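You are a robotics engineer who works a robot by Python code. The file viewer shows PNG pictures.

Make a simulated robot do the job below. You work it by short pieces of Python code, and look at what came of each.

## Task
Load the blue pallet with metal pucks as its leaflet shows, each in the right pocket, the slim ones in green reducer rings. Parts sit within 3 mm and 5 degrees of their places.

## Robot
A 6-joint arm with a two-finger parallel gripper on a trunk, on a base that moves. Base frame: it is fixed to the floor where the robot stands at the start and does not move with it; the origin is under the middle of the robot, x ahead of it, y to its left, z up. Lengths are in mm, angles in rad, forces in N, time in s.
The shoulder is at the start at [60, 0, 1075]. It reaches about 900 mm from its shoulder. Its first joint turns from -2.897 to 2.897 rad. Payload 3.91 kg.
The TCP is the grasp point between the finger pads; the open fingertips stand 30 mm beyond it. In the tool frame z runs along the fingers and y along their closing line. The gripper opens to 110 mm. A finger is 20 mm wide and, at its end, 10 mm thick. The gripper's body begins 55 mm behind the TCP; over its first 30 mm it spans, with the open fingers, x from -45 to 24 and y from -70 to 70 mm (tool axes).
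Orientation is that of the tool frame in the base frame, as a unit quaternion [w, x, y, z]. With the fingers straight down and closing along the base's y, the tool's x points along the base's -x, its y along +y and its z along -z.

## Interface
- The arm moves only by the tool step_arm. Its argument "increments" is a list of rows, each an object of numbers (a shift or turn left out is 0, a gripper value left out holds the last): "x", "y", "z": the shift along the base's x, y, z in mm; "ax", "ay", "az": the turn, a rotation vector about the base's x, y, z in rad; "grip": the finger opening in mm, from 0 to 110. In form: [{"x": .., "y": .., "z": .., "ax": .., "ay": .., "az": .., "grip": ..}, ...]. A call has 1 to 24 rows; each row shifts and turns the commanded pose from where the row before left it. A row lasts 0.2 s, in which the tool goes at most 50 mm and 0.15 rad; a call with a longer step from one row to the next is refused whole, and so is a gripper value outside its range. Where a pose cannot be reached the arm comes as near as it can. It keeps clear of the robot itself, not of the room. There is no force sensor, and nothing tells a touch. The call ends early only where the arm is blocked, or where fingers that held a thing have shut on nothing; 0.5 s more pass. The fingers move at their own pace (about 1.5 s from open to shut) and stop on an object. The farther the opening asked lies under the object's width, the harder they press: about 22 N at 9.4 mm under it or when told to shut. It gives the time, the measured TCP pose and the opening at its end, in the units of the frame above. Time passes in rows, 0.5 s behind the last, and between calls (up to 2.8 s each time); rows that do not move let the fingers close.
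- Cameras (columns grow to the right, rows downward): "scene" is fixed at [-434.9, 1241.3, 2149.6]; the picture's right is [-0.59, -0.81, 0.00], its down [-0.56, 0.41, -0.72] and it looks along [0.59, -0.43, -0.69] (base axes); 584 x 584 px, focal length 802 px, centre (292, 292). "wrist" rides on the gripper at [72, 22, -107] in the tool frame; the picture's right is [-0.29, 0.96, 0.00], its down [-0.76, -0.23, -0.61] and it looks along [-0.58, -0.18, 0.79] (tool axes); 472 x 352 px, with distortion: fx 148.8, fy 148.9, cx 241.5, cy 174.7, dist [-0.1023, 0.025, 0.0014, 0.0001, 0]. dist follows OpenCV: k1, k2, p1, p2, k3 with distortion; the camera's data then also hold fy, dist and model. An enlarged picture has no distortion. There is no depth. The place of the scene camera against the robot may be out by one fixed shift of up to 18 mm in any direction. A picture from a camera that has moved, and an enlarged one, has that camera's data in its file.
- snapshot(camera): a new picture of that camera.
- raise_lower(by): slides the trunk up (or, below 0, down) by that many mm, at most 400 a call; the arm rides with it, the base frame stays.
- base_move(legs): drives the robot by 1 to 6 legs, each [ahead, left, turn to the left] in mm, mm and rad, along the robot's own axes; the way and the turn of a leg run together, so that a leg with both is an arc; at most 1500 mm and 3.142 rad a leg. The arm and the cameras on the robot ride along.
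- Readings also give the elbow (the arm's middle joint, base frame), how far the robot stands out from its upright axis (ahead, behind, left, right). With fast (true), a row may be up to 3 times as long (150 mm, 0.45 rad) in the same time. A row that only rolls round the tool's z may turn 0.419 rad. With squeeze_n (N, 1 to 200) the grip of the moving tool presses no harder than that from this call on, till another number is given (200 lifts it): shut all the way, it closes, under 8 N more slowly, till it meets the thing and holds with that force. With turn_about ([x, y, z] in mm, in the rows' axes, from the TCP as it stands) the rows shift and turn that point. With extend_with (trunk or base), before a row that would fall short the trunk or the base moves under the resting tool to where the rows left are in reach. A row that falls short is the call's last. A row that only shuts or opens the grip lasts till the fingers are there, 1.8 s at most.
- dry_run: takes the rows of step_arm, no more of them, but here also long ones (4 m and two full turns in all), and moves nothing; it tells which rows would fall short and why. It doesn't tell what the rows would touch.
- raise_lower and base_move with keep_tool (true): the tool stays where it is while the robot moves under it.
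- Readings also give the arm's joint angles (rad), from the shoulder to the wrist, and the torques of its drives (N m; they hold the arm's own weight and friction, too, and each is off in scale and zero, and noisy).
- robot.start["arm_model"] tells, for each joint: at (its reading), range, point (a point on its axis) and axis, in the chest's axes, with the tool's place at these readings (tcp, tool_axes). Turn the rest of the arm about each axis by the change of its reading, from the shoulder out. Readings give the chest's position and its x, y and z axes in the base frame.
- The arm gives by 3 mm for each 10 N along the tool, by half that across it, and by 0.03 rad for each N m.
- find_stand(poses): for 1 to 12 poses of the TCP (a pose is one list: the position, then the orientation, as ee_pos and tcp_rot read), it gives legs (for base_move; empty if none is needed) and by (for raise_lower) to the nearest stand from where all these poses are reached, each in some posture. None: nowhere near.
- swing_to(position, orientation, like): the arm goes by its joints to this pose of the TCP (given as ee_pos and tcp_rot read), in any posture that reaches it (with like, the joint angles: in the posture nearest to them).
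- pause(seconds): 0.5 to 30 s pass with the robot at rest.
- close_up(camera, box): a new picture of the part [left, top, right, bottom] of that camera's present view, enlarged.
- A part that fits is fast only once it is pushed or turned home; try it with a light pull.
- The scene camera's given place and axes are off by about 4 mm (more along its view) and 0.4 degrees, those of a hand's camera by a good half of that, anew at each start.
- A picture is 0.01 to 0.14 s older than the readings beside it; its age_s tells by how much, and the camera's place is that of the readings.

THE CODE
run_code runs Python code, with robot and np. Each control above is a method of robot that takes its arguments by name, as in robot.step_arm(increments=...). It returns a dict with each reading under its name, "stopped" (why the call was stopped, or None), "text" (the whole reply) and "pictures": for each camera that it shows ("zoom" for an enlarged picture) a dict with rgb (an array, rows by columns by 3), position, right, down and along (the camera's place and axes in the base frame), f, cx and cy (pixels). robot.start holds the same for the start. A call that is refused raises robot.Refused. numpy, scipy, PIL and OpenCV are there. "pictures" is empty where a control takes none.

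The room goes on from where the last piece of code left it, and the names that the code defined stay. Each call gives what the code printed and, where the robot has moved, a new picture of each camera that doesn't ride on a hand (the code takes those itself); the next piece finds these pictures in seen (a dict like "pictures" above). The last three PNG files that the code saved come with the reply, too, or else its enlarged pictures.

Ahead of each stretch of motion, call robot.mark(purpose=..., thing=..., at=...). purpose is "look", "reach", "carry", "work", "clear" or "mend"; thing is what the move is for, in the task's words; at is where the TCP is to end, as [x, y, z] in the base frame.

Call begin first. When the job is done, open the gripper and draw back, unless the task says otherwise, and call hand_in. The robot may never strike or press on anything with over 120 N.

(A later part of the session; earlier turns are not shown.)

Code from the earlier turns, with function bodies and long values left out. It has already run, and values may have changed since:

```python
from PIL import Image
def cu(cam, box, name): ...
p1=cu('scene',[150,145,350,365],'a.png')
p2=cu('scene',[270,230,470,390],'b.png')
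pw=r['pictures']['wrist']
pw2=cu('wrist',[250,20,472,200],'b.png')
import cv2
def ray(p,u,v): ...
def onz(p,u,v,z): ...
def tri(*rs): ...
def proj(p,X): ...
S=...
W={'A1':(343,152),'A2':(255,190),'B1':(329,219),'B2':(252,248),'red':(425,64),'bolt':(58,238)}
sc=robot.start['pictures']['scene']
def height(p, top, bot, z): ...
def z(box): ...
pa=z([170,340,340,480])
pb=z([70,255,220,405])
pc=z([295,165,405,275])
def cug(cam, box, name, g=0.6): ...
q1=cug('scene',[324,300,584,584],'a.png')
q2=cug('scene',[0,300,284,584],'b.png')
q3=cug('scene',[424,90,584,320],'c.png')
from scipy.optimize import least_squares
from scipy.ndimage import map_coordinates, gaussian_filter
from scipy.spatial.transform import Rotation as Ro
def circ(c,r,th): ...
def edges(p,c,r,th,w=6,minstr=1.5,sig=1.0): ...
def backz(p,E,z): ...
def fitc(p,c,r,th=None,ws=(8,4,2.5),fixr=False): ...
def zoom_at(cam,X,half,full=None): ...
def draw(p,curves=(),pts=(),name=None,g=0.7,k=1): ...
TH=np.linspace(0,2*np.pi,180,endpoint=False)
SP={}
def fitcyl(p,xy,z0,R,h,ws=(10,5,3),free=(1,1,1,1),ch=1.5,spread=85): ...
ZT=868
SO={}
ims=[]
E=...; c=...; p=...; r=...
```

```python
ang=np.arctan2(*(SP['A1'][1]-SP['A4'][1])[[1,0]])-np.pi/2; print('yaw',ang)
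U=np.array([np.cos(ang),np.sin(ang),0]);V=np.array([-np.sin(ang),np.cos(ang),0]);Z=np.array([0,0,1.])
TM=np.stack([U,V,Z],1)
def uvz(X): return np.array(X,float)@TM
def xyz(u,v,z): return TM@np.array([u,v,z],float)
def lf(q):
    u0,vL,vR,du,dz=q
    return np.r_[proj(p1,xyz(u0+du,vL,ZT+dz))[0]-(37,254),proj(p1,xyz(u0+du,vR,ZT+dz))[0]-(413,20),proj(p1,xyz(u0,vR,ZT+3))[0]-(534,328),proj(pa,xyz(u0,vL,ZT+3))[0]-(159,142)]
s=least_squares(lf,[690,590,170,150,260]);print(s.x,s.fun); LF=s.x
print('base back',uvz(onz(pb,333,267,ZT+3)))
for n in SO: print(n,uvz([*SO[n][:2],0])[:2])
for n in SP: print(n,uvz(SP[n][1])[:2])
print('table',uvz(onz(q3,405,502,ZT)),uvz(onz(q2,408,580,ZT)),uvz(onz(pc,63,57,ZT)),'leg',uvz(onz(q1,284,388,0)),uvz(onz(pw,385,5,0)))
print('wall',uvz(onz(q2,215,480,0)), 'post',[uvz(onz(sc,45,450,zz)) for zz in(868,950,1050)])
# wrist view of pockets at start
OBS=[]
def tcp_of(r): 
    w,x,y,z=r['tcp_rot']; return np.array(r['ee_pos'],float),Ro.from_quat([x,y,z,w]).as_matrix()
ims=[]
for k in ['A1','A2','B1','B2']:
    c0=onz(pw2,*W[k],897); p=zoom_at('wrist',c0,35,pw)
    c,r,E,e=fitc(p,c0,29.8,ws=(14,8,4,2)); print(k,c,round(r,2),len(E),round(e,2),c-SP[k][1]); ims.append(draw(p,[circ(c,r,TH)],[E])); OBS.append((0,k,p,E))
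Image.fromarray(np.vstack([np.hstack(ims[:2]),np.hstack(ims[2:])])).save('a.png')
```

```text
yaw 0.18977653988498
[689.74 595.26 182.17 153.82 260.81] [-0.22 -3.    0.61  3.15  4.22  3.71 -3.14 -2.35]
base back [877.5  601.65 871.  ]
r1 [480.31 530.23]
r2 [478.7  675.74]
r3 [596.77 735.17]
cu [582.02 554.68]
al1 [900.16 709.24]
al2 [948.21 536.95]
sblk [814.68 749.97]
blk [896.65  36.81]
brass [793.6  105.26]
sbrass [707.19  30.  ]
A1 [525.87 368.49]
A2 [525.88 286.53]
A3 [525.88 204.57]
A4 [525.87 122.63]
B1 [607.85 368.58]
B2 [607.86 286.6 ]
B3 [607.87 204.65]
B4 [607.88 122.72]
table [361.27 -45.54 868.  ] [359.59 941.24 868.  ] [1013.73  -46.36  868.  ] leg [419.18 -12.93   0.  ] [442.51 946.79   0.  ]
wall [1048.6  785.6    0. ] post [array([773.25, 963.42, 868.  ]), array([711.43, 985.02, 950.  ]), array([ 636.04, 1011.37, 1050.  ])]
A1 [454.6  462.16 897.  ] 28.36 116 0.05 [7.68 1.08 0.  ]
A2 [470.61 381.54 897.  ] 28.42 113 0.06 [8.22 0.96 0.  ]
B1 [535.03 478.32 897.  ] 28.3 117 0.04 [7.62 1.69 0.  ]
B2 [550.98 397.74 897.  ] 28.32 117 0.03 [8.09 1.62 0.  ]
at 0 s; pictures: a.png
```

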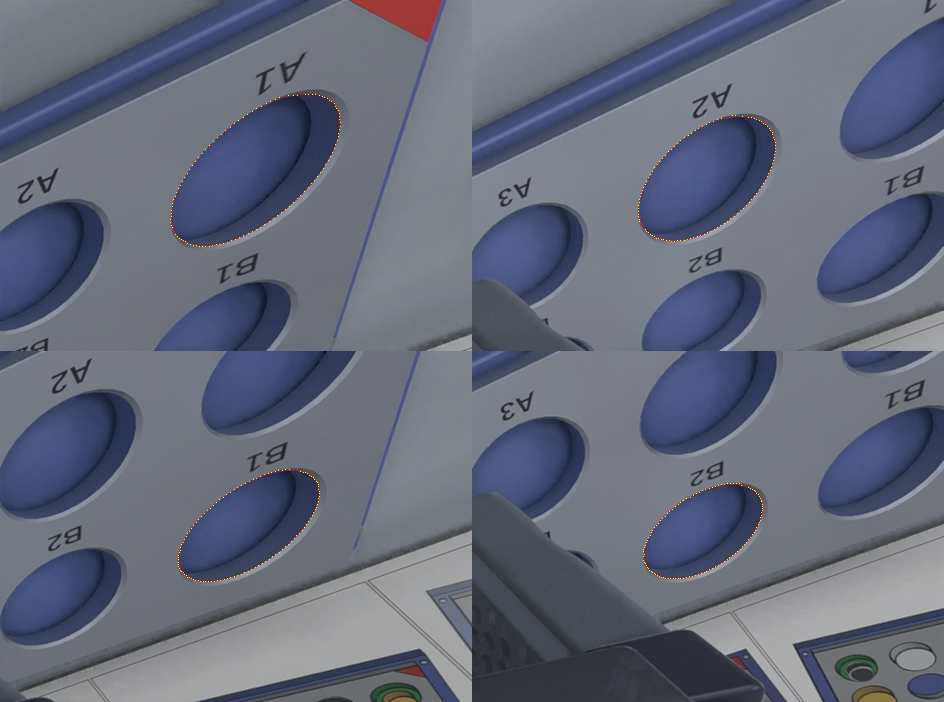

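```python
def lfpts(q):
    u0,vL,w,du,dz,a=q
    e=np.array([np.cos(a),np.sin(a),0]);g=np.array([np.sin(a),-np.cos(a),0]);B=np.array([u0,vL,ZT+3])
    return np.array([B+du*e+dz*Z,B+du*e+dz*Z+w*g,B+w*g,B]),e
def lf(q):
    P,e=lfpts(q);P=P@TM.T
    return np.r_[proj(p1,P[0])[0]-(37,254),proj(p1,P[1])[0]-(413,20),proj(p1,P[2])[0]-(534,328),proj(pa,P[3])[0]-(159,142)]
s=least_squares(lf,[690,590,420,150,260,0]);print(s.x,s.fun); LP,le=lfpts(s.x); print(LP)
am=robot.start['arm_model']
AT=np.array(am['at']);PT=np.array(am['point']);AX=np.array(am['axis']);RG=np.array(am['range'])
def fk(q,base):  # base: x,y,heading,chest z
    R=Ro.from_rotvec([0,0,base[2]]).as_matrix();t=np.array([base[0],base[1],base[3]],float);pts=[]
    for i in range(7):
        pts.append(R@PT[i]+t)
        if i==2: continue
        Ri=Ro.from_rotvec(AX[i]/np.linalg.norm(AX[i])*(q[i]-AT[i])).as_matrix()
        t=t+R@(PT[i]-Ri@PT[i]);R=R@Ri
    return R@np.array(am['tcp'])+t,R@np.array(am['tool_axes']).T,np.array(pts)
J=[0,1,3,4,5,6]
def ik(P,R,base,q0):
    def f(x):
        q=np.zeros(7);q[J]=x;p,r,_=fk(q,base)
        return np.r_[p-P,200*Ro.from_matrix(r@R.T).as_rotvec()]
    s=least_squares(f,np.clip(np.array(q0)[J],RG[J,0]+1e-3,RG[J,1]-1e-3),bounds=(RG[J,0],RG[J,1]))
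    q=np.zeros(7);q[J]=s.x;return q,np.linalg.norm(s.fun)
R0=np.diag([-1.,1,-1])
def ori(yaw,pitch=0):
    # yaw (deg) from table's u; yaw 0: camera toward robot. pitch>0: fingers point toward the camera's side (camera on top)
    return Ro.from_rotvec([0,0,ang+np.radians(yaw)]).as_matrix()@R0@Ro.from_rotvec([0,np.radians(pitch),0]).as_matrix()
OFF=np.array([8.5,3,1.5])
def leafpts():
    P=LP@TM.T+OFF; a,b=np.meshgrid(np.linspace(0,1,60),np.linspace(0,1,45))
    return P[3]+a.reshape(-1,1)*(P[2]-P[3])+b.reshape(-1,1)*(P[0]-P[3])
LPTS=leafpts()
def segd(X,a,b):
    t=np.clip((X-a)@(b-a)/((b-a)@(b-a)),0,1);return np.linalg.norm(X-a-t[:,None]*(b-a),axis=1)
def boxd(L,lo,hi): return np.linalg.norm(np.maximum(np.maximum(np.array(lo)-L,L-np.array(hi)),0),axis=1)
def clear(q,base,X=None):
    X=LPTS if X is None else X
    p,R,pts=fk(q,base);L=(X-p)@R
    return dict(fore=round(segd(X,pts[4],pts[5]).min()-42),wrist=round(np.linalg.norm(X-pts[5],axis=1).min()-52),neck=round(segd(X,pts[5],p-100*R[:,2]).min()-38),body=round(boxd(L,[-45,-72,-115],[26,72,-55]).min()),cam=round(boxd(L,[30,0,-150],[100,50,-90]).min()),fing=round(boxd(L,[-12,-60,-55],[12,60,30]).min()))
def stand(u,v,zc=1075,h=0): X=xyz(u,v,0); return [X[0],X[1],ang+h,zc]
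for st in [(175,670,1075)]:
  for yaw,pitch in [(90,45),(105,45),(120,45),(135,45),(110,55),(120,55),(130,55),(120,65),(130,65),(-60,35)]:
    R=ori(yaw,pitch);G=np.r_[SO['al2'][:2],ZT+28]+OFF;P=G-20*R[:,2]
    b=stand(*st);q,e=ik(P,R,b,[0,1,.8,-.5,.5,-1.5 if yaw>0 else 1]);print(st,yaw,pitch,q,round(e,1),clear(q,b))
```

```text
[687.22 595.82 415.81 149.91 260.79   0.02] [ 1.34 -0.12 -1.23 -0.1   1.18 -0.16 -1.02  0.28]
[[ 837.1   598.67 1131.79]
 [ 844.99  182.93 1131.79]
 [ 695.11  180.09  871.  ]
 [ 687.22  595.82  871.  ]]
Traceback (most recent call last):
  File "code13", line 47, in <module>
    b=stand(*st);q,e=ik(P,R,b,[0,1,.8,-.5,.5,-1.5 if yaw>0 else 1]);print(st,yaw,pitch,q,round(e,1),clear(q,b))
                     ~~^^^^^^^^^^^^^^^^^^^^^^^^^^^^^^^^^^^^^^^^^^^^
  File "code13", line 25, in ik
    s=least_squares(f,np.clip(np.array(q0)[J],RG[J,0]+1e-3,RG[J,1]-1e-3),bounds=(RG[J,0],RG[J,1]))
                              ~~~~~~~~~~~~^^^
IndexError: index 6 is out of bounds for axis 0 with size 6
at 0 s; pictures: none, as the robot has not moved
```

```python
for st in [(175,670,1075)]:
  for yaw,pitch in [(90,45),(105,45),(120,45),(135,45),(110,55),(120,55),(130,55),(120,65),(130,65),(-60,-35),(-60,-45)]:
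    R=ori(yaw,pitch);G=np.r_[SO['al2'][:2],ZT+28]+OFF;P=G-20*R[:,2]
    b=stand(*st);q,e=ik(P,R,b,[0,1,0,.8,-.5,.8,-1.5 if yaw>0 else 1]);print(st,yaw,pitch,q,round(e,1),clear(q,b))
```

```text
(175, 670, 1075) 90 45 [-0.04  1.58  0.    0.03 -0.79  1.51 -1.51] 17.1 {'fore': 50, 'wrist': 97, 'neck': 108, 'body': 81, 'cam': 58, 'fing': 119}
(175, 670, 1075) 105 45 [-0.03  1.45  0.    0.31 -0.8   1.28 -1.6 ] 0.0 {'fore': 47, 'wrist': 83, 'neck': 96, 'body': 79, 'cam': 65, 'fing': 122}
(175, 670, 1075) 120 45 [-0.01  1.29  0.    0.66 -0.86  0.95 -1.65] 0.0 {'fore': 34, 'wrist': 49, 'neck': 63, 'body': 69, 'cam': 59, 'fing': 118}
(175, 670, 1075) 135 45 [ 0.03  1.19  0.    0.86 -0.9   0.67 -1.78] 0.0 {'fore': 10, 'wrist': 11, 'neck': 25, 'body': 60, 'cam': 52, 'fing': 116}
(175, 670, 1075) 110 55 [-0.06  1.4   0.    0.51 -1.04  1.15 -1.44] 0.0 {'fore': 64, 'wrist': 95, 'neck': 104, 'body': 78, 'cam': 60, 'fing': 122}
(175, 670, 1075) 120 55 [-0.05  1.3   0.    0.73 -1.12  0.94 -1.42] 0.0 {'fore': 54, 'wrist': 69, 'neck': 80, 'body': 69, 'cam': 51, 'fing': 118}
(175, 670, 1075) 130 55 [-0.02  1.23  0.    0.89 -1.23  0.74 -1.4 ] 0.0 {'fore': 38, 'wrist': 41, 'neck': 54, 'body': 63, 'cam': 45, 'fing': 116}
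(175, 670, 1075) 120 65 [-0.07  1.34  0.    0.76 -1.37  0.98 -1.2 ] 0.0 {'fore': 69, 'wrist': 88, 'neck': 95, 'body': 71, 'cam': 48, 'fing': 120}
(175, 670, 1075) 130 65 [-0.04  1.26  0.    0.94 -1.55  0.8  -1.1 ] 0.0 {'fore': 52, 'wrist': 57, 'neck': 68, 'body': 63, 'cam': 37, 'fing': 117}
(175, 670, 1075) -60 -35 [ 0.03  1.3   0.    0.54 -0.6   1.03  1.26] 0.0 {'fore': 10, 'wrist': 31, 'neck': 45, 'body': 69, 'cam': 110, 'fing': 118}
(175, 670, 1075) -60 -45 [-0.01  1.29  0.    0.66 -0.86  0.95  1.49] 0.0 {'fore': 34, 'wrist': 49, 'neck': 63, 'body': 68, 'cam': 120, 'fing': 118}
at 0 s; pictures: none, as the robot has not moved
```

```python
def leg_to(cur,tgt):
    th=tgt[2]-cur[2]; d=Ro.from_rotvec([0,0,-cur[2]]).as_matrix()[:2,:2]@(np.array(tgt[:2])-np.array(cur[:2]))
    if abs(th)>1e-6:
        Vm=np.array([[np.sin(th),-(1-np.cos(th))],[1-np.cos(th),np.sin(th)]])/th; d=np.linalg.solve(Vm,d)
    return [float(d[0]),float(d[1]),float(th)]
st1=stand(168,660); L=leg_to([0,0,0],st1); print(L)
robot.mark(purpose='reach',thing='green reducer ring',at=[380,614,915])
cur=robot.base_move(legs=[L]); print(cur['text'])
pw=robot.snapshot(camera='wrist')['pictures']['wrist']; draw(pw,name='a.png',k=2);
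```

```text
[104.86922703260268, 673.9592069007336, 0.18977653988498]
time: 4.0
ee_pos: [397.6, 855.2, 1110.6]
tcp_rot: [0.0, -0.093, 0.996, -0.001]
opening: 109.9
joint angles: [-0.328, 0.155, 0.0, 1.703, 0.0, 1.283, 0.328]
joint torques: [-0.7, -8.22, -1.14, -6.1, 0.05, 0.02, 0.06]
elbow: [122.4, 700.6, 1439.2]
trunk travel left (down, up): [-515.0, 75.0]
robot x, y, heading: [41.0, 678.0, 0.183]
stands out: [432.0, 296.0, 296.0, 296.0]
chest position: [41.8, 677.9, 1075.0]
chest axes: [[0.9828, 0.1847, -0.0003], [-0.1847, 0.9828, -0.0007], [0.0002, 0.0007, 1.0]]
at 4 s; pictures: scene, a.png
```

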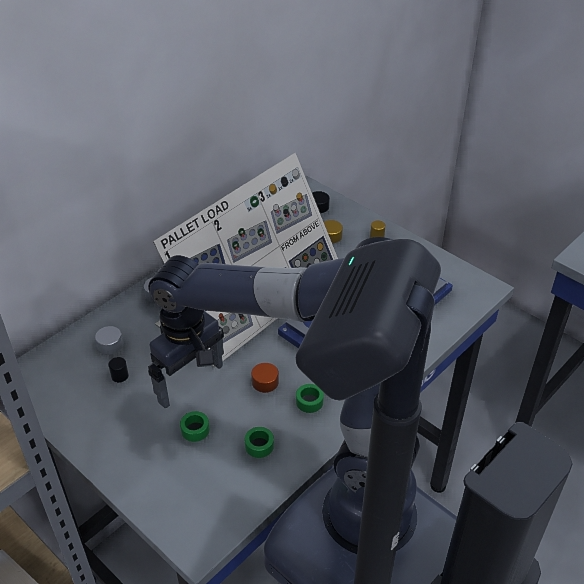

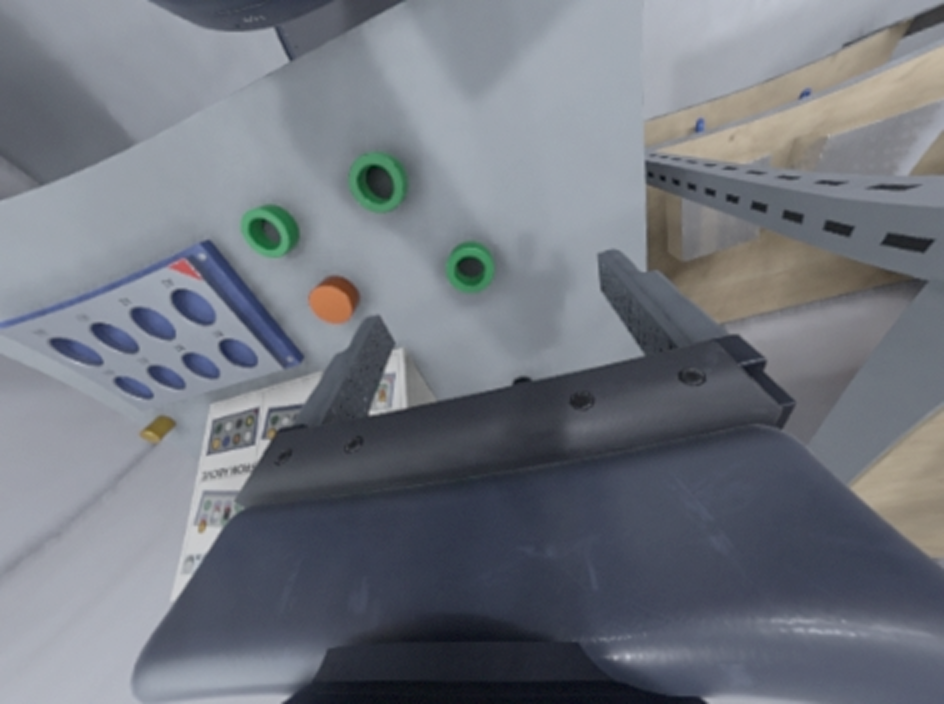

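```python
GRID={r+str(i+1):np.array([82.*j,-82.*i]) for j,r in enumerate('AB') for i in range(4)}
PAL=np.array([*(SP['A1'][1]+OFF),ang])   # A1 x,y, top z, yaw
def pocket(k,pal=None):
    pal=PAL if pal is None else pal
    return pal[:3]+Ro.from_rotvec([0,0,pal[3]]).apply([*GRID[k],0])
def camR(p): return Ro.from_matrix(np.stack([p['right'],p['down'],p['along']],1)).as_matrix()
def withpose(p,o,R):
    q=dict(p);q.update(position=o,right=R[:,0],down=R[:,1],along=R[:,2]);return q
def nrm(p,E): return np.c_[(E[:,0]-p['cx'])/p['f'],(E[:,1]-p['cy'])/p.get('fy',p['f']),np.ones(len(E))]
def rad(o,R,N,c):
    d=N@R.T;X=o+d*((c[2]-o[2])/d[:,2:]);return np.linalg.norm(X[:,:2]-c[:2],axis=1)
def res_hole(o,R,N,c,r): return np.maximum(rad(o,R,N,c-1.5*Z)-r,rad(o,R,N,c)-r-1.5)
CAL=np.zeros(6)
def campose(vw,cal=None,n=None):
    cal=CAL if cal is None else cal; n=vw['n'] if n is None else n
    o=vw['o']+vw['Rt']@cal[:3];R=Ro.from_rotvec(vw['Rt']@cal[3:]).as_matrix()@vw['R']
    D=Ro.from_rotvec(n[3:]).as_matrix();return vw['P']+n[:3]+D@(o-vw['P']),D@R
def newview(r,full=None):
    full=robot.snapshot(camera='wrist')['pictures']['wrist'] if full is None else full
    P,Rt=tcp_of(r);return dict(full=full,o=np.array(full['position']),R=camR(full),P=P,Rt=Rt,n=np.zeros(6),pk={},pz={})
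def chroma(p):
    a=p['rgb'].astype(float);c=a[...,2]-0.56*(a[...,0]+a[...,1])
    q=dict(p);q['_g']=gaussian_filter(np.repeat(c[...,None],3,2),(1,1,0));return q
def see_pallet(vw,keys=None,wmm=(5,2.5,1.2,1.0),name='a.png'):
    o,R=campose(vw);full=withpose(vw['full'],o,R)
    for k in keys or GRID:
        c=pocket(k)
        if (c-o)@R[:,2]<0.35*np.linalg.norm(c-o): continue
        C=proj(full,circ(c,36,TH));m=C.mean(0)
        if not(10<m[0]<462 and 8<m[1]<225-0.22*(m[0]-120)+(40 if m[0]<110 or m[0]>400 else 0)): continue
        lo=np.maximum(C.min(0),0);hi=np.minimum(C.max(0),[472,352]);m=(lo+hi)/2;h=max((hi[1]-lo[1])/2,(hi[0]-lo[0])/2*352/472,30)
        hx=h*472/352;m=np.clip(m,[hx,h],[472-hx,352-h])
        vw['pz'][k]=chroma(robot.close_up(camera='wrist',box=[float(x) for x in(m[0]-hx,m[1]-h,m[0]+hx,m[1]+h)])['pictures']['zoom'])
    for w in wmm:
        o,R=campose(vw);Es={}
        for k,p in vw['pz'].items():
            c=pocket(k);Es[k]=edges(withpose(p,o,R),c-1.5*Z,28.35,TH[::2],max(2.5,w*p['f']/((c-o)@R[:,2])),minstr=4);vw['pk'][k]=nrm(p,Es[k])
        def f(n):
            o,R=campose(vw,n=n);return np.concatenate([res_hole(o,R,N,pocket(k),28.35) for k,N in vw['pk'].items()]+[n[:3]/30,n[3:]*20])
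        s=least_squares(f,vw['n'],loss='cauchy',f_scale=w/6,x_scale=[1,1,1,.003,.003,.003]);vw['n']=s.x
    o,R=campose(vw);ims=[];out=[]
    for k,p in vw['pz'].items():
        r=res_hole(o,R,vw['pk'][k],pocket(k),28.35);g=np.abs(r)<.4;vw['pk'][k]=vw['pk'][k][g];out.append('%s:%d/%.2f'%(k,g.sum(),r[g].std() if g.any() else 0))
        ims.append(cv2.resize(draw(withpose(p,o,R),[circ(pocket(k)-1.5*Z,28.35,TH)],[Es[k][g]]),(472,352)))
    print(' '.join(out),'n',vw['n'][:3],vw['n'][3:]*1000)
    while len(ims)%4: ims.append(ims[0]*0)
    if name: Image.fromarray(np.vstack([np.hstack(ims[i:i+4]) for i in range(0,len(ims),4)])).save(name)
v0=newview(robot.start,OBS[0][2])
for _,k,p,E in OBS: v0['pk'][k]=nrm(p,E)
v1=newview(cur);see_pallet(v1);VIEWS=[v0,v1]
def bundle(sp=.6,sr=.002):
    global CAL,PAL
    def f(x):
        out=[x[:3]/2.5,x[3:6]/.004]
        for i,vw in enumerate(VIEWS):
            n=x[10+6*i:16+6*i];o,R=campose(vw,x[:6],n);out+=[n[:3]/sp,n[3:]/sr]+[res_hole(o,R,N,pocket(k,x[6:10]),28.35)/.4 for k,N in vw['pk'].items()]
        return np.concatenate(out)
    s=least_squares(f,np.r_[CAL,PAL,np.concatenate([v['n'] for v in VIEWS])],x_scale='jac');x=s.x
    CAL=x[:6];PAL=x[6:10];sd=np.sqrt(np.diag(np.linalg.inv(s.jac.T@s.jac)))
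    for i,vw in enumerate(VIEWS): vw['n']=x[10+6*i:16+6*i]
    print('CAL',CAL[:3],CAL[3:]*1000,'PAL',PAL[:3],round(PAL[3],4),'sd',sd[:3],sd[6:9]);print(np.array([np.r_[v['n'][:3],v['n'][3:]*1000] for v in VIEWS[-4:]]))
bundle()
o,R=campose(v1)
for n in['r1','r2','r3']:
    c0=np.r_[SO[n][:2],ZT+24.5]+OFF;p=withpose(zoom_at('wrist',c0,30,v1['full']),o,R)
    c,r,E,e=fitc(p,c0,27.85,ws=(8,4,2));print(n,c,r,e,c[:2]-SO[n][:2]);draw(p,[circ(c,r,TH),circ(c,18.35,TH),circ(c-23*Z,18.35,TH)],[E],'b.png',k=2)
```

```text
A1:86/0.13 A2:87/0.12 A3:88/0.11 A4:74/0.12 B1:85/0.13 B2:87/0.14 B3:86/0.14 B4:78/0.15 n [2.33 2.91 0.7 ] [-2.63 -2.23 -9.99]
CAL [0.18 0.26 0.  ] [ 2.07 -1.1   2.62] PAL [455.32 461.3  898.18] 0.196 sd [2.22 2.47 2.5 ] [2.26 2.59 2.55]
[[ 0.08  0.06 -0.2   0.45  0.23  0.49]
 [-0.08 -0.06  0.2  -0.88 -0.69 -1.15]]
r1 [381.5  612.62 894.  ] 27.544646817354415 0.04394827548682656 [9.84 1.3 ]
r2 [351.2  755.89 894.  ] 29.96474997556889 0.2659282833936878 [8.56 1.99]
r3 [455.01 833.85 894.  ] 27.57743809380644 0.01416541035767871 [ 7.65 -0.7 ]
at 4 s; pictures: a.png, b.png
```

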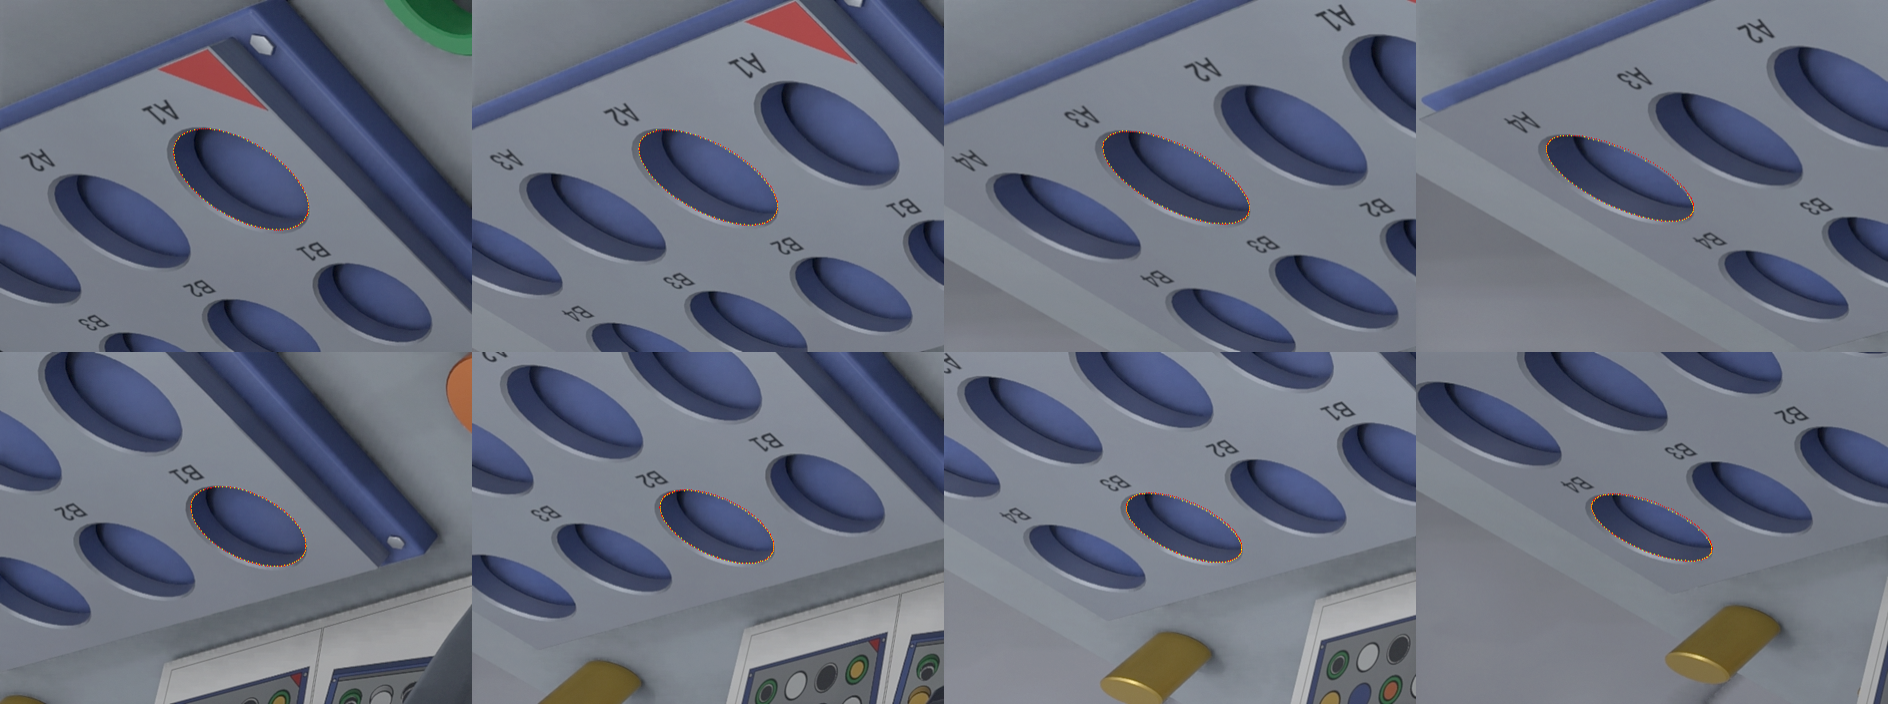

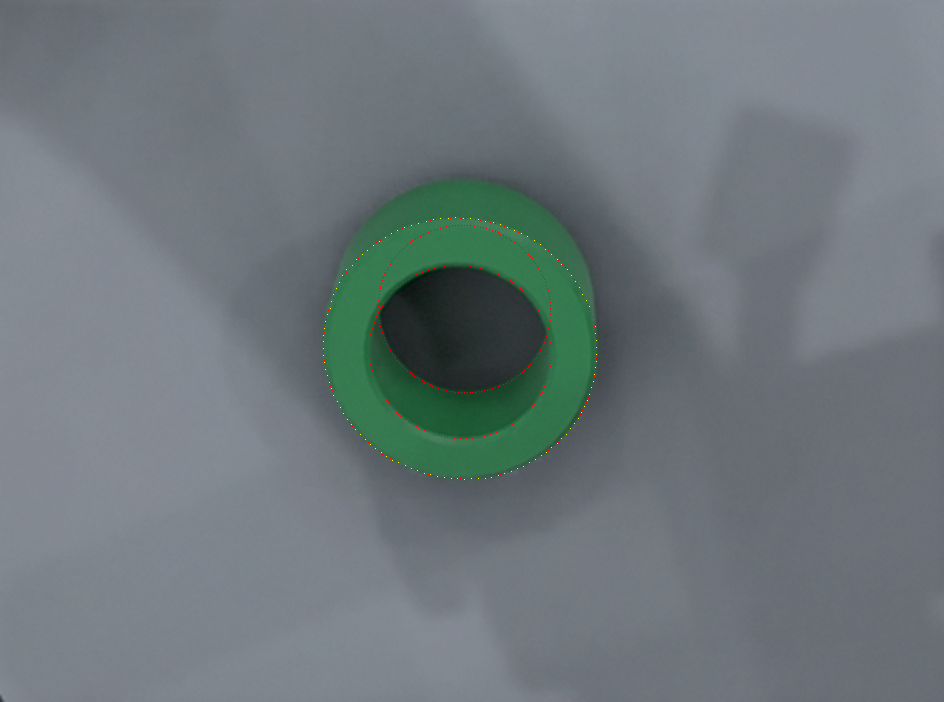

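```python
def s2w(X):  # scene-camera frame -> pallet-registered base frame
    return PAL[:3]+Ro.from_rotvec([0,0,PAL[3]-ang]).apply(np.array(X,float)-SP['A1'][1])
def rescale(X): o=np.array(sc['position']);return o+(np.array(X)-o)*(o[2]-865)/(o[2]-868)
def obj(n): return s2w(rescale([*SO[n][:2],868]))
for n in SO: print(n,obj(n),uvz(obj(n)))
def leafpts():
    P=np.array([s2w(rescale(x)) for x in LP@TM.T]); a,b=np.meshgrid(np.linspace(0,1,60),np.linspace(0,1,45));print(uvz(P))
    return P[3]+a.reshape(-1,1)*(P[2]-P[3])+b.reshape(-1,1)*(P[0]-P[3])
LPTS=leafpts()
ims=[];t=np.linspace(0,1,30)[:,None]
for sg in(-1,1):
    T=lambda a:v1['P']+np.array(a)@v1['Rt'].T
    p=withpose(zoom_at('wrist',T([0,sg*57,15]),30,v1['full']),o,R)
    cs=[np.array(a,float) for a in([10,sg*55,0],[10,sg*55,30],[-10,sg*55,30],[-10,sg*55,0])]
    ims.append(draw(p,[T(a+t*(b-a)) for a,b in zip(cs,cs[1:])]+[T(cs[1]+t*[0,sg*10,0])],k=2,g=.55))
Image.fromarray(np.hstack(ims)).save('a.png')
```

```text
r1 [381.03 609.61 866.18] [489.19 526.78 866.18]
r2 [351.05 752.35 866.18] [486.67 672.62 866.18]
r3 [455.52 833.83 866.18] [604.64 732.93 866.18]
cu [476.26 653.5  866.18] [590.99 551.92 866.18]
al1 [758.87 867.56 866.18] [908.9  708.83 866.18]
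al2 [839.74 707.55 866.18] [958.13 536.44 866.18]
sblk [666.87 890.91 866.18] [822.96 749.12 866.18]
blk [886.68 205.77 866.18] [909.58  34.81 866.18]
brass [772.01 252.95 866.18] [805.86 102.78 866.18]
sbrass [701.74 162.09 866.18] [719.72  26.81 866.18]
[[ 846.38  597.6  1130.58]
 [ 856.89  180.96 1130.58]
 [ 706.68  177.17  869.19]
 [ 696.17  593.82  869.19]]
at 4 s; pictures: a.png
```

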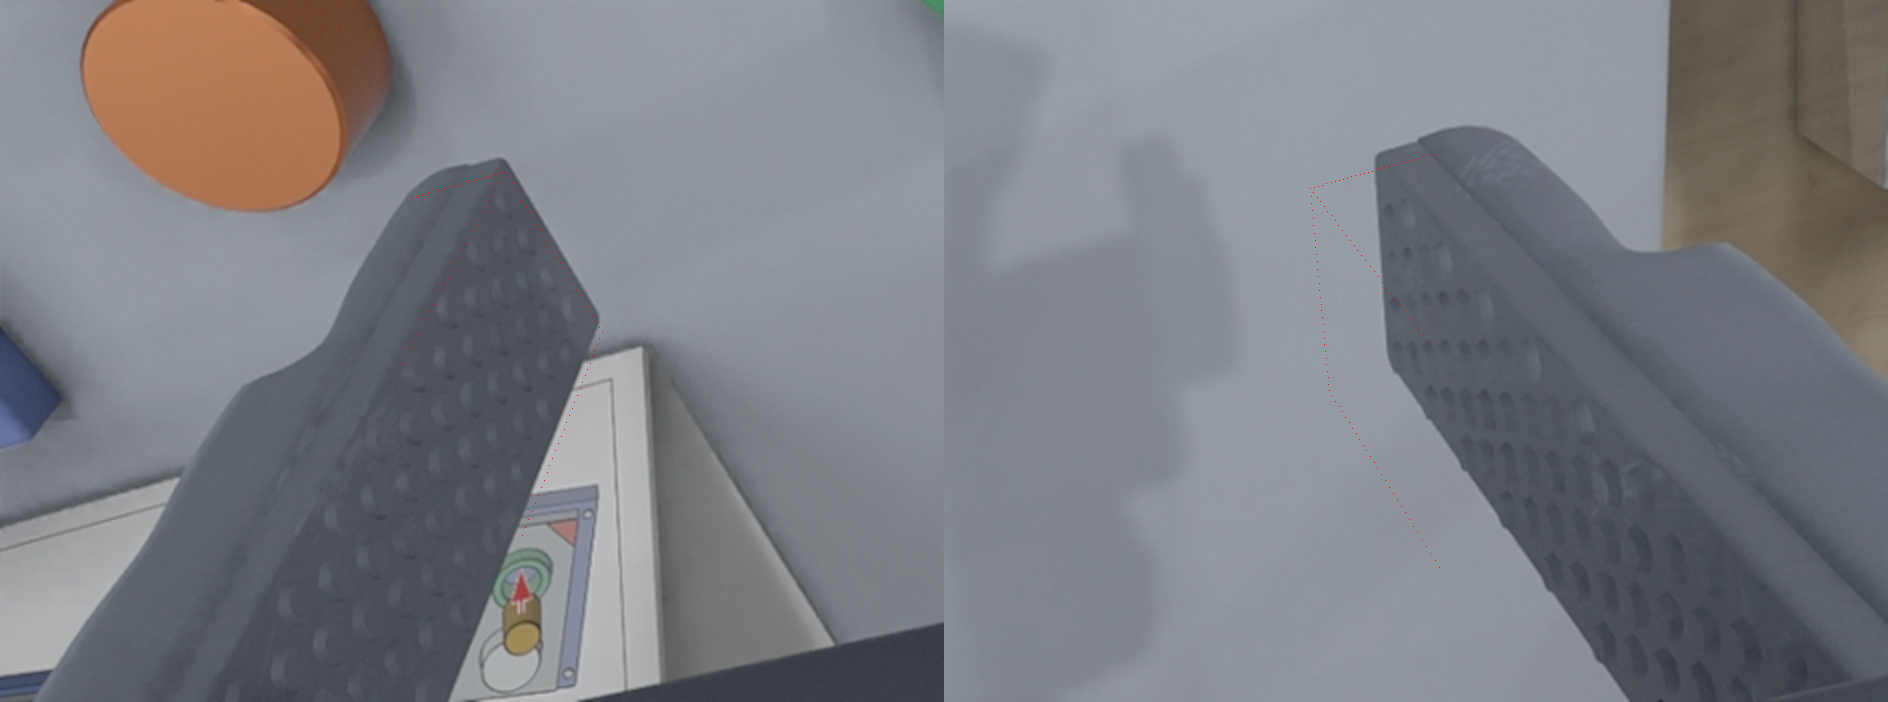

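```python
FZ={}
for sg in(-1,1):
    FZ[sg]=zoom_at('wrist',v1['P']+np.array([0,sg*57,15])@v1['Rt'].T,30,v1['full']); print(FZ[sg]['f'])
OC=(v1['o']-v1['P'])@v1['Rt'];RC=v1['Rt'].T@v1['R'];print(OC,(v0['o']-v0['P'])@v0['Rt'])
FC=[(-1,10,(504,156)),(-1,-10,(600,320)),(1,10,(431,153)),(1,-10,(446,368))];FE=[(-1,(450,700)),(1,(689,700))]
def fres(cal,half=55,hw=10):
    o=OC+cal[:3];R=Ro.from_rotvec(cal[3:6]).as_matrix()@RC;out=[]
    for sg,x,uv in FC: out+=list(proj(withpose(FZ[sg],o,R),[x/10*hw,sg*half,30])[0]-np.array(uv)/2)
    for sg,uv in FE:
        a,b=proj(withpose(FZ[sg],o,R),[[-hw,sg*half,30],[-hw,sg*half,-10]]);d=(b-a)/np.linalg.norm(b-a);e=np.array(uv)/2-a;out.append(d[0]*e[1]-d[1]*e[0])
    return np.array(out)
s=least_squares(lambda x:fres(np.r_[x,CAL[3:]]),np.zeros(3));print(s.x,s.fun, 'in cam',s.x@RC)
s=least_squares(lambda x:fres(np.r_[x[:3],CAL[3:]],x[3]),[0,0,0,55]);print(s.x,s.fun)
s=least_squares(lambda x:fres(np.r_[x[:3],CAL[3:]],55,x[3]),[0,0,0,10]);print(s.x,s.fun)
# the same fingertips in the scene camera
def w2s(X): return SP['A1'][1]+Ro.from_rotvec([0,0,ang-PAL[3]]).apply(np.array(X,float)-PAL[:3])
T=lambda a:w2s(v1['P']+np.array(a)@v1['Rt'].T)
p=zoom_at('scene',T([0,0,10]),45,sc);cv=[]
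for sg in(-1,1):
    cs=[np.array(a,float) for a in([10,sg*55,0],[10,sg*55,30],[-10,sg*55,30],[-10,sg*55,0])]
    cv+=[T(a+t*(b-a)) for a,b in zip(cs,cs[1:])]+[T(cs[1]+t*[0,sg*10,0])]
i1=draw(p,cv,k=2,g=.55)
T=lambda a:w2s(v0['P']+np.array(a)@v0['Rt'].T);cv=[]
for sg in(-1,1):
    cs=[np.array(a,float) for a in([10,sg*55,0],[10,sg*55,30],[-10,sg*55,30],[-10,sg*55,0])]
    cv+=[T(a+t*(b-a)) for a,b in zip(cs,cs[1:])]+[T(cs[1]+t*[0,sg*10,0])]
Image.fromarray(i1).save('a.png');Image.fromarray(draw(q3,cv,k=5,g=.55)[1250:2050,1450:2450]).save('b.png')
```

```text
828.8
810.4
[  72.35   22.57 -106.33] [  71.86   21.94 -107.3 ]
[-4.3  -3.77  5.84] [-1.93 -0.96  1.14  1.9   0.8  -1.99  0.35 -1.04  1.8  -2.09] in cam [-2.37  0.59  7.81]
[-2.15 -3.19  1.76 56.7 ] [-0.88  0.49  0.62  0.77  0.8  -0.02  0.15 -2.4   0.62 -1.24]
[-4.25 -3.77  5.79  9.7 ] [-0.88  0.49  0.62  0.77  0.8  -0.02  0.15 -2.4   0.62 -1.24]
at 4 s; pictures: a.png, b.png
```

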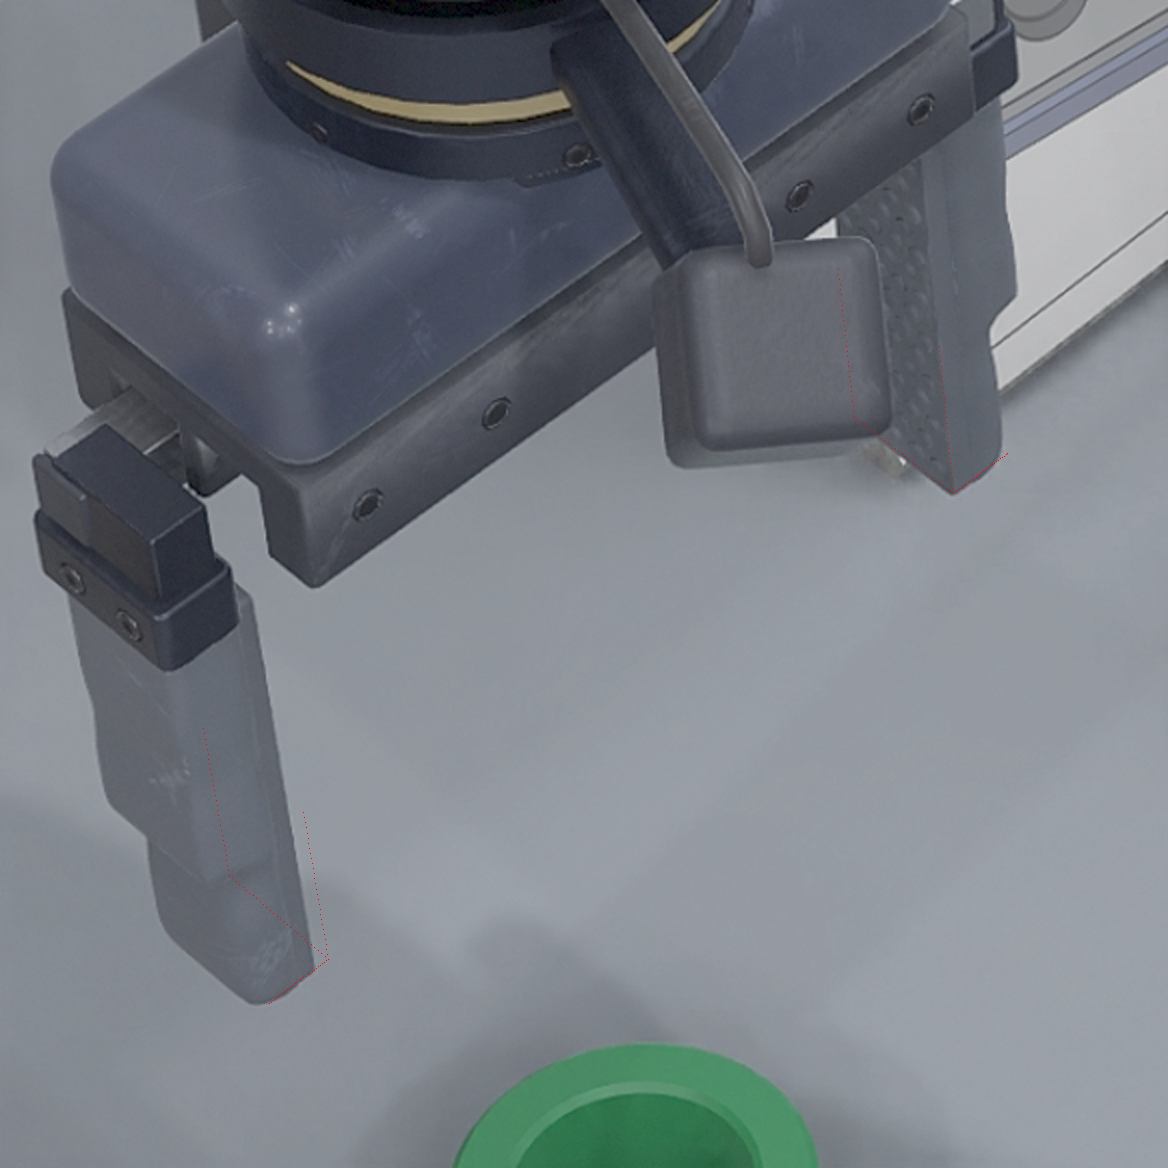

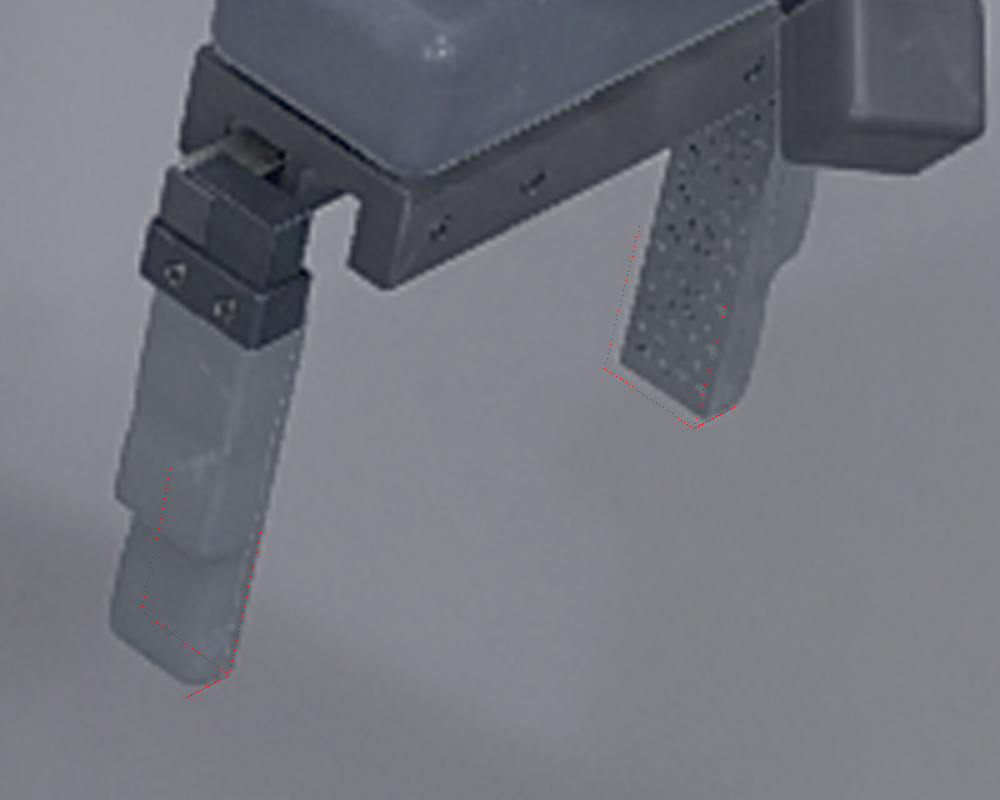

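```python
r=robot.snapshot(camera='wrist');print([k for k in r])
OC=np.array([72.,22.1,-107.])
def bundle(sp=.6,sr=.0015,last=4):
    global CAL,PAL
    def f(x):
        out=[x[:3]/3.5,x[3:6]/.004,fres(x[:6],x[-1])/1.5,[(x[-1]-56.6)/.3]]
        for i,vw in enumerate(VIEWS):
            n=x[10+6*i:16+6*i];o,R=campose(vw,x[:6],n);out+=[n[:3]/sp,n[3:]/sr]+[res_hole(o,R,N[::2],pocket(k,x[6:10]),28.35)/.25 for k,N in vw['pk'].items()]
        return np.concatenate(out)
    s=least_squares(f,np.r_[CAL,PAL,np.concatenate([v['n'] for v in VIEWS]),56.6],x_scale='jac');x=s.x
    CAL=x[:6];PAL=x[6:10];sd=np.sqrt(np.diag(np.linalg.inv(s.jac.T@s.jac)))
    for i,vw in enumerate(VIEWS): vw['n']=x[10+6*i:16+6*i]
    print('CAL',CAL[:3],CAL[3:]*1000,'half',round(x[-1],2),'PAL',PAL[:3],round(PAL[3],4),'sd',sd[:3],sd[6:9]);print(np.array([np.r_[v['n'][:3],v['n'][3:]*1000] for v in VIEWS[-last:]]))
bundle()
def plan(P0,Ra,wps,Rb=None,grip=None,vmax=45,wmax=.135,acc=16,blend=35,vend=6,rspan=(0,1),gat=0):
    pts=[np.array(P0,float)]+[np.array(w,float) for w in wps];D=[pts[0]]
    for i in range(1,len(pts)-1):
        a,b,c=pts[i-1:i+2];la,lc=np.linalg.norm(b-a),np.linalg.norm(c-b)
        A=b+(a-b)/la*min(blend,la*.5);C=b+(c-b)/lc*min(blend,lc*.5)
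        D+=[(1-t)**2*A+2*t*(1-t)*b+t*t*C for t in np.linspace(0,1,15)]
    D=np.array(D+[pts[-1]]);s=np.r_[0,np.cumsum(np.linalg.norm(np.diff(D,axis=0),axis=1)+1e-9)];Lt=s[-1]
    g=np.linspace(0,1,1500);X=np.stack([np.interp(g*Lt,s,D[:,k]) for k in range(3)],1)
    rv=np.zeros(3) if Rb is None else Ro.from_matrix(Rb@Ra.T).as_rotvec()
    h=np.clip((g-rspan[0])/(rspan[1]-rspan[0]),0,1);h=h*h*(3-2*h)
    sm=(g[1:]+g[:-1])/2*Lt;v=np.minimum(vmax,np.minimum(np.sqrt(36+2*acc*sm),np.sqrt(vend**2+2*acc*.7*(Lt-sm))))
    dt=np.maximum(np.diff(g)*Lt/v,np.diff(h)*np.linalg.norm(rv)/wmax);T=np.r_[0,np.cumsum(dt)];n=max(1,int(np.ceil(T[-1])))
    ts=np.linspace(0,T[-1],n+1);Xs=np.stack([np.interp(ts,T,X[:,k]) for k in range(3)],1);hs=np.interp(ts,T,h);rows=[]
    for i in range(n):
        d=Xs[i+1]-Xs[i];w=rv*(hs[i+1]-hs[i]);row=dict(zip(['x','y','z','ax','ay','az'],[round(float(a),5) for a in(*d,*w)]))
        if grip is not None and i>=gat*n: row['grip']=float(grip)
        rows.append(row)
    return rows
def show(r): print('t',r['time'],'P',r['ee_pos'],'q',r['tcp_rot'],'open',r['opening'],'J',r['joint angles'],'T',r['joint torques'],'chest',r['chest position'],'STOP' if r['stopped'] else '',r['stopped'] or '')
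def run(rows,**kw):
    global cur
    for i in range(0,len(rows),24):
        cur=robot.step_arm(increments=rows[i:i+24],**kw)
        if cur['stopped']: print(cur['text']);break
    show(cur);return cur
def go(wps,Rb=None,**kw):
    P,Ra=tcp_of(cur);rows=plan(P,Ra,wps,Rb,**kw);print(len(rows),'rows');return run(rows)
def mark(p,thing,at): robot.mark(purpose=p,thing=thing,at=[round(float(a),1) for a in at])
def wshot(name='a.png'):
    p=robot.snapshot(camera='wrist')['pictures']['wrist'];draw(p,name=name,k=2);return p
G=obj('r3')+[0,0,15+30];print(G)
mark('reach','green reducer ring',G)
go([G+[0,0,70],G],ori(0),grip=76)
print(cur['pictures'].keys())
v=newview(cur);o,R=campose(v);c=obj('r3')
p=withpose(zoom_at('wrist',c+[0,0,20],60,v['full']),o,R)
draw(p,[circ(c+24.7*Z,27.85,TH),circ(c+24.5*Z,18.35,TH),circ(c+1.3*Z,27.85,TH)],name='a.png',k=2);
```

```text
['stopped', 'text', 'taken', 'pictures']
CAL [-1.82 -2.68  2.42] [ 2.29 -0.95  2.67] half 56.69 PAL [457.54 458.52 895.75] 0.1958 sd [0.4  0.23 0.72] [0.59 0.46 0.86]
[[ 0.24  0.27 -0.17  0.62  0.11  0.3 ]
 [-0.24 -0.27  0.17 -0.65 -0.81 -1.38]]
[457.82 831.05 908.75]
8 rows
time: 6.1
ee_pos: [458.7, 831.6, 914.7]
tcp_rot: [-0.001, -0.093, 0.996, -0.002]
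opening: 75.9
joint angles: [-0.195, 0.607, 0.0, 1.803, -0.003, 0.733, 0.199]
joint torques: [-0.02, -14.56, -0.92, -3.28, 0.08, -0.07, -0.01]
elbow: [272.7, 757.9, 1390.0]
joints allow a turn about the tool's z of: [2.793, -3.142]
trunk travel left (down, up): [-515.0, 75.0]
robot x, y, heading: [40.9, 677.9, 0.183]
stands out: [491.0, 296.0, 296.0, 296.0]
chest position: [42.2, 677.9, 1075.0]
chest axes: [[0.9828, 0.1846, -0.0006], [-0.1846, 0.9828, -0.0007], [0.0005, 0.0008, 1.0]]
stopped in row 8: the arm was blocked; the commanded pose is now the measured one
t 6.1 P [458.7, 831.6, 914.7] q [-0.001, -0.093, 0.996, -0.002] open 75.9 J [-0.195, 0.607, 0.0, 1.803, -0.003, 0.733, 0.199] T [-0.02, -14.56, -0.92, -3.28, 0.08, -0.07, -0.01] chest [42.2, 677.9, 1075.0] STOP stopped in row 8: the arm was blocked; the commanded pose is now the measured one
dict_keys([])
at 6 s; pictures: scene, a.png
```

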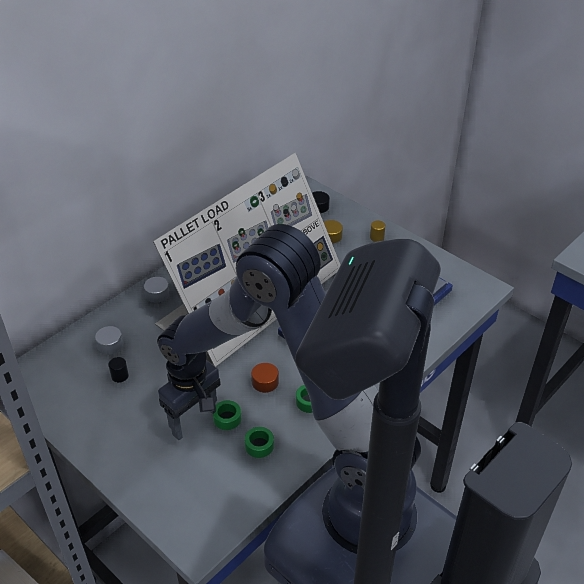

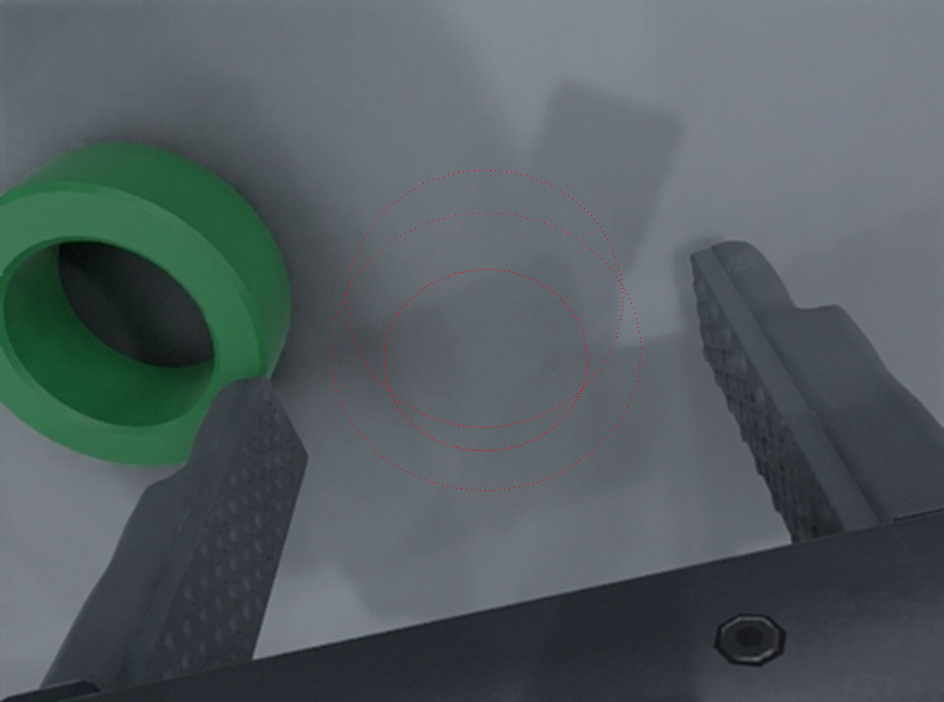

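```python
KIND={'ring':(27.85,26.),'wide':(27.85,32.),'slim':(17.85,42.)};CH=1.2
def tilted(p,c,t):   # camera as seen from a part tilted by t about its bottom centre c
    D=Ro.from_rotvec([t[0],t[1],0]).as_matrix().T
    return withpose(p,c+D@(np.array(p['position'])-c),D@camR(p))
def arcs(p,c,kind):
    Rr,h=KIND[kind];o=np.array(p['position']);d=c[:2]-o[:2];a=np.arctan2(d[1],d[0]);D=np.linalg.norm(d)
    A=[(h-CH,Rr,TH[::2])]
    if D>Rr+3:
        sp=np.arccos(Rr/D)*.95;A.append((CH,Rr,a+np.pi+np.linspace(-sp,sp,40)))
    if kind=='ring' and D>25:
        A.append((h-1.5,18.35,a+np.pi+np.linspace(-1,1,25)))
    return A
def fitpart(p,c,kind,wmm=(4,2,1,.6),tsig=.002,zsig=None,name=None,t0=(0,0)):
    x=np.r_[c,t0];z0=c[2]
    for w in wmm:
        pt=tilted(p,x[:3],x[3:]);A=arcs(pt,x[:3],kind);k=p['f']/((x[:3]-p['position'])@p['along'])
        Es=[edges(pt,x[:3]+dz*Z,r,th,max(2.5,w*k),minstr=.9) for dz,r,th in A]
        def f(x):
            pt=tilted(p,x[:3],x[3:])
            return np.concatenate([np.linalg.norm(backz(pt,E,x[2]+dz)[:,:2]-x[:2],axis=1)-r for E,(dz,r,th) in zip(Es,A)])
        def g(x):
            r=f(x);fs=w/6;r=np.sign(r)*np.sqrt(np.log1p((r/fs)**2))*.5
            return np.r_[r,(x[3:]-t0)/tsig,(x[2]-z0)/(zsig or (1 if w>3 else 20))]
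        x=least_squares(g,x,x_scale=[1,1,1,.01,.01]).x
    r=f(x);ok=np.abs(r)<.25;print(kind,'fit',x[:3],'tilt mrad',x[3:]*1000,'in %d/%d rms %.2f'%(ok.sum(),len(r),r[ok].std()))
    if name:
        pt=tilted(p,x[:3],x[3:]);draw(pt,[circ(x[:3]+dz*Z,r_,th) for dz,r_,th in A],[np.concatenate(Es)[ok]],name,k=2)
    return x
def wz(vw,c,kind,marg=12):
    o,R=campose(vw);Rr,h=KIND[kind];C=proj(withpose(vw['full'],o,R),np.r_[circ(c,Rr+marg,TH),circ(c+h*Z,Rr+marg,TH)])
    lo=np.maximum(C.min(0),0);hi=np.minimum(C.max(0),[472,352]);m=(lo+hi)/2;h=max((hi[1]-lo[1])/2,(hi[0]-lo[0])/2*352/472,30)
    hx=h*472/352;m=np.clip(m,[hx,h],[472-hx,352-h])
    return withpose(robot.close_up(camera='wrist',box=[float(x) for x in(m[0]-hx,m[1]-h,m[0]+hx,m[1]+h)])['pictures']['zoom'],o,R)
c0=onz(p,112/2,328/2,c[2]+24.5)-24.5*Z;print(c0)
x=fitpart(wz(v,c0,'ring'),c0,'ring',tsig=.05,name='a.png')
ps=cug('scene',[170,350,340,480],'b.png',.7);wshot('c.png');
```

```text
[442.91 766.6  863.75]
ring fit [446.13 764.52 861.43] tilt mrad [ 2.28 -0.28] in 141/145 rms 0.08
at 6 s; pictures: a.png, b.png, c.png
```

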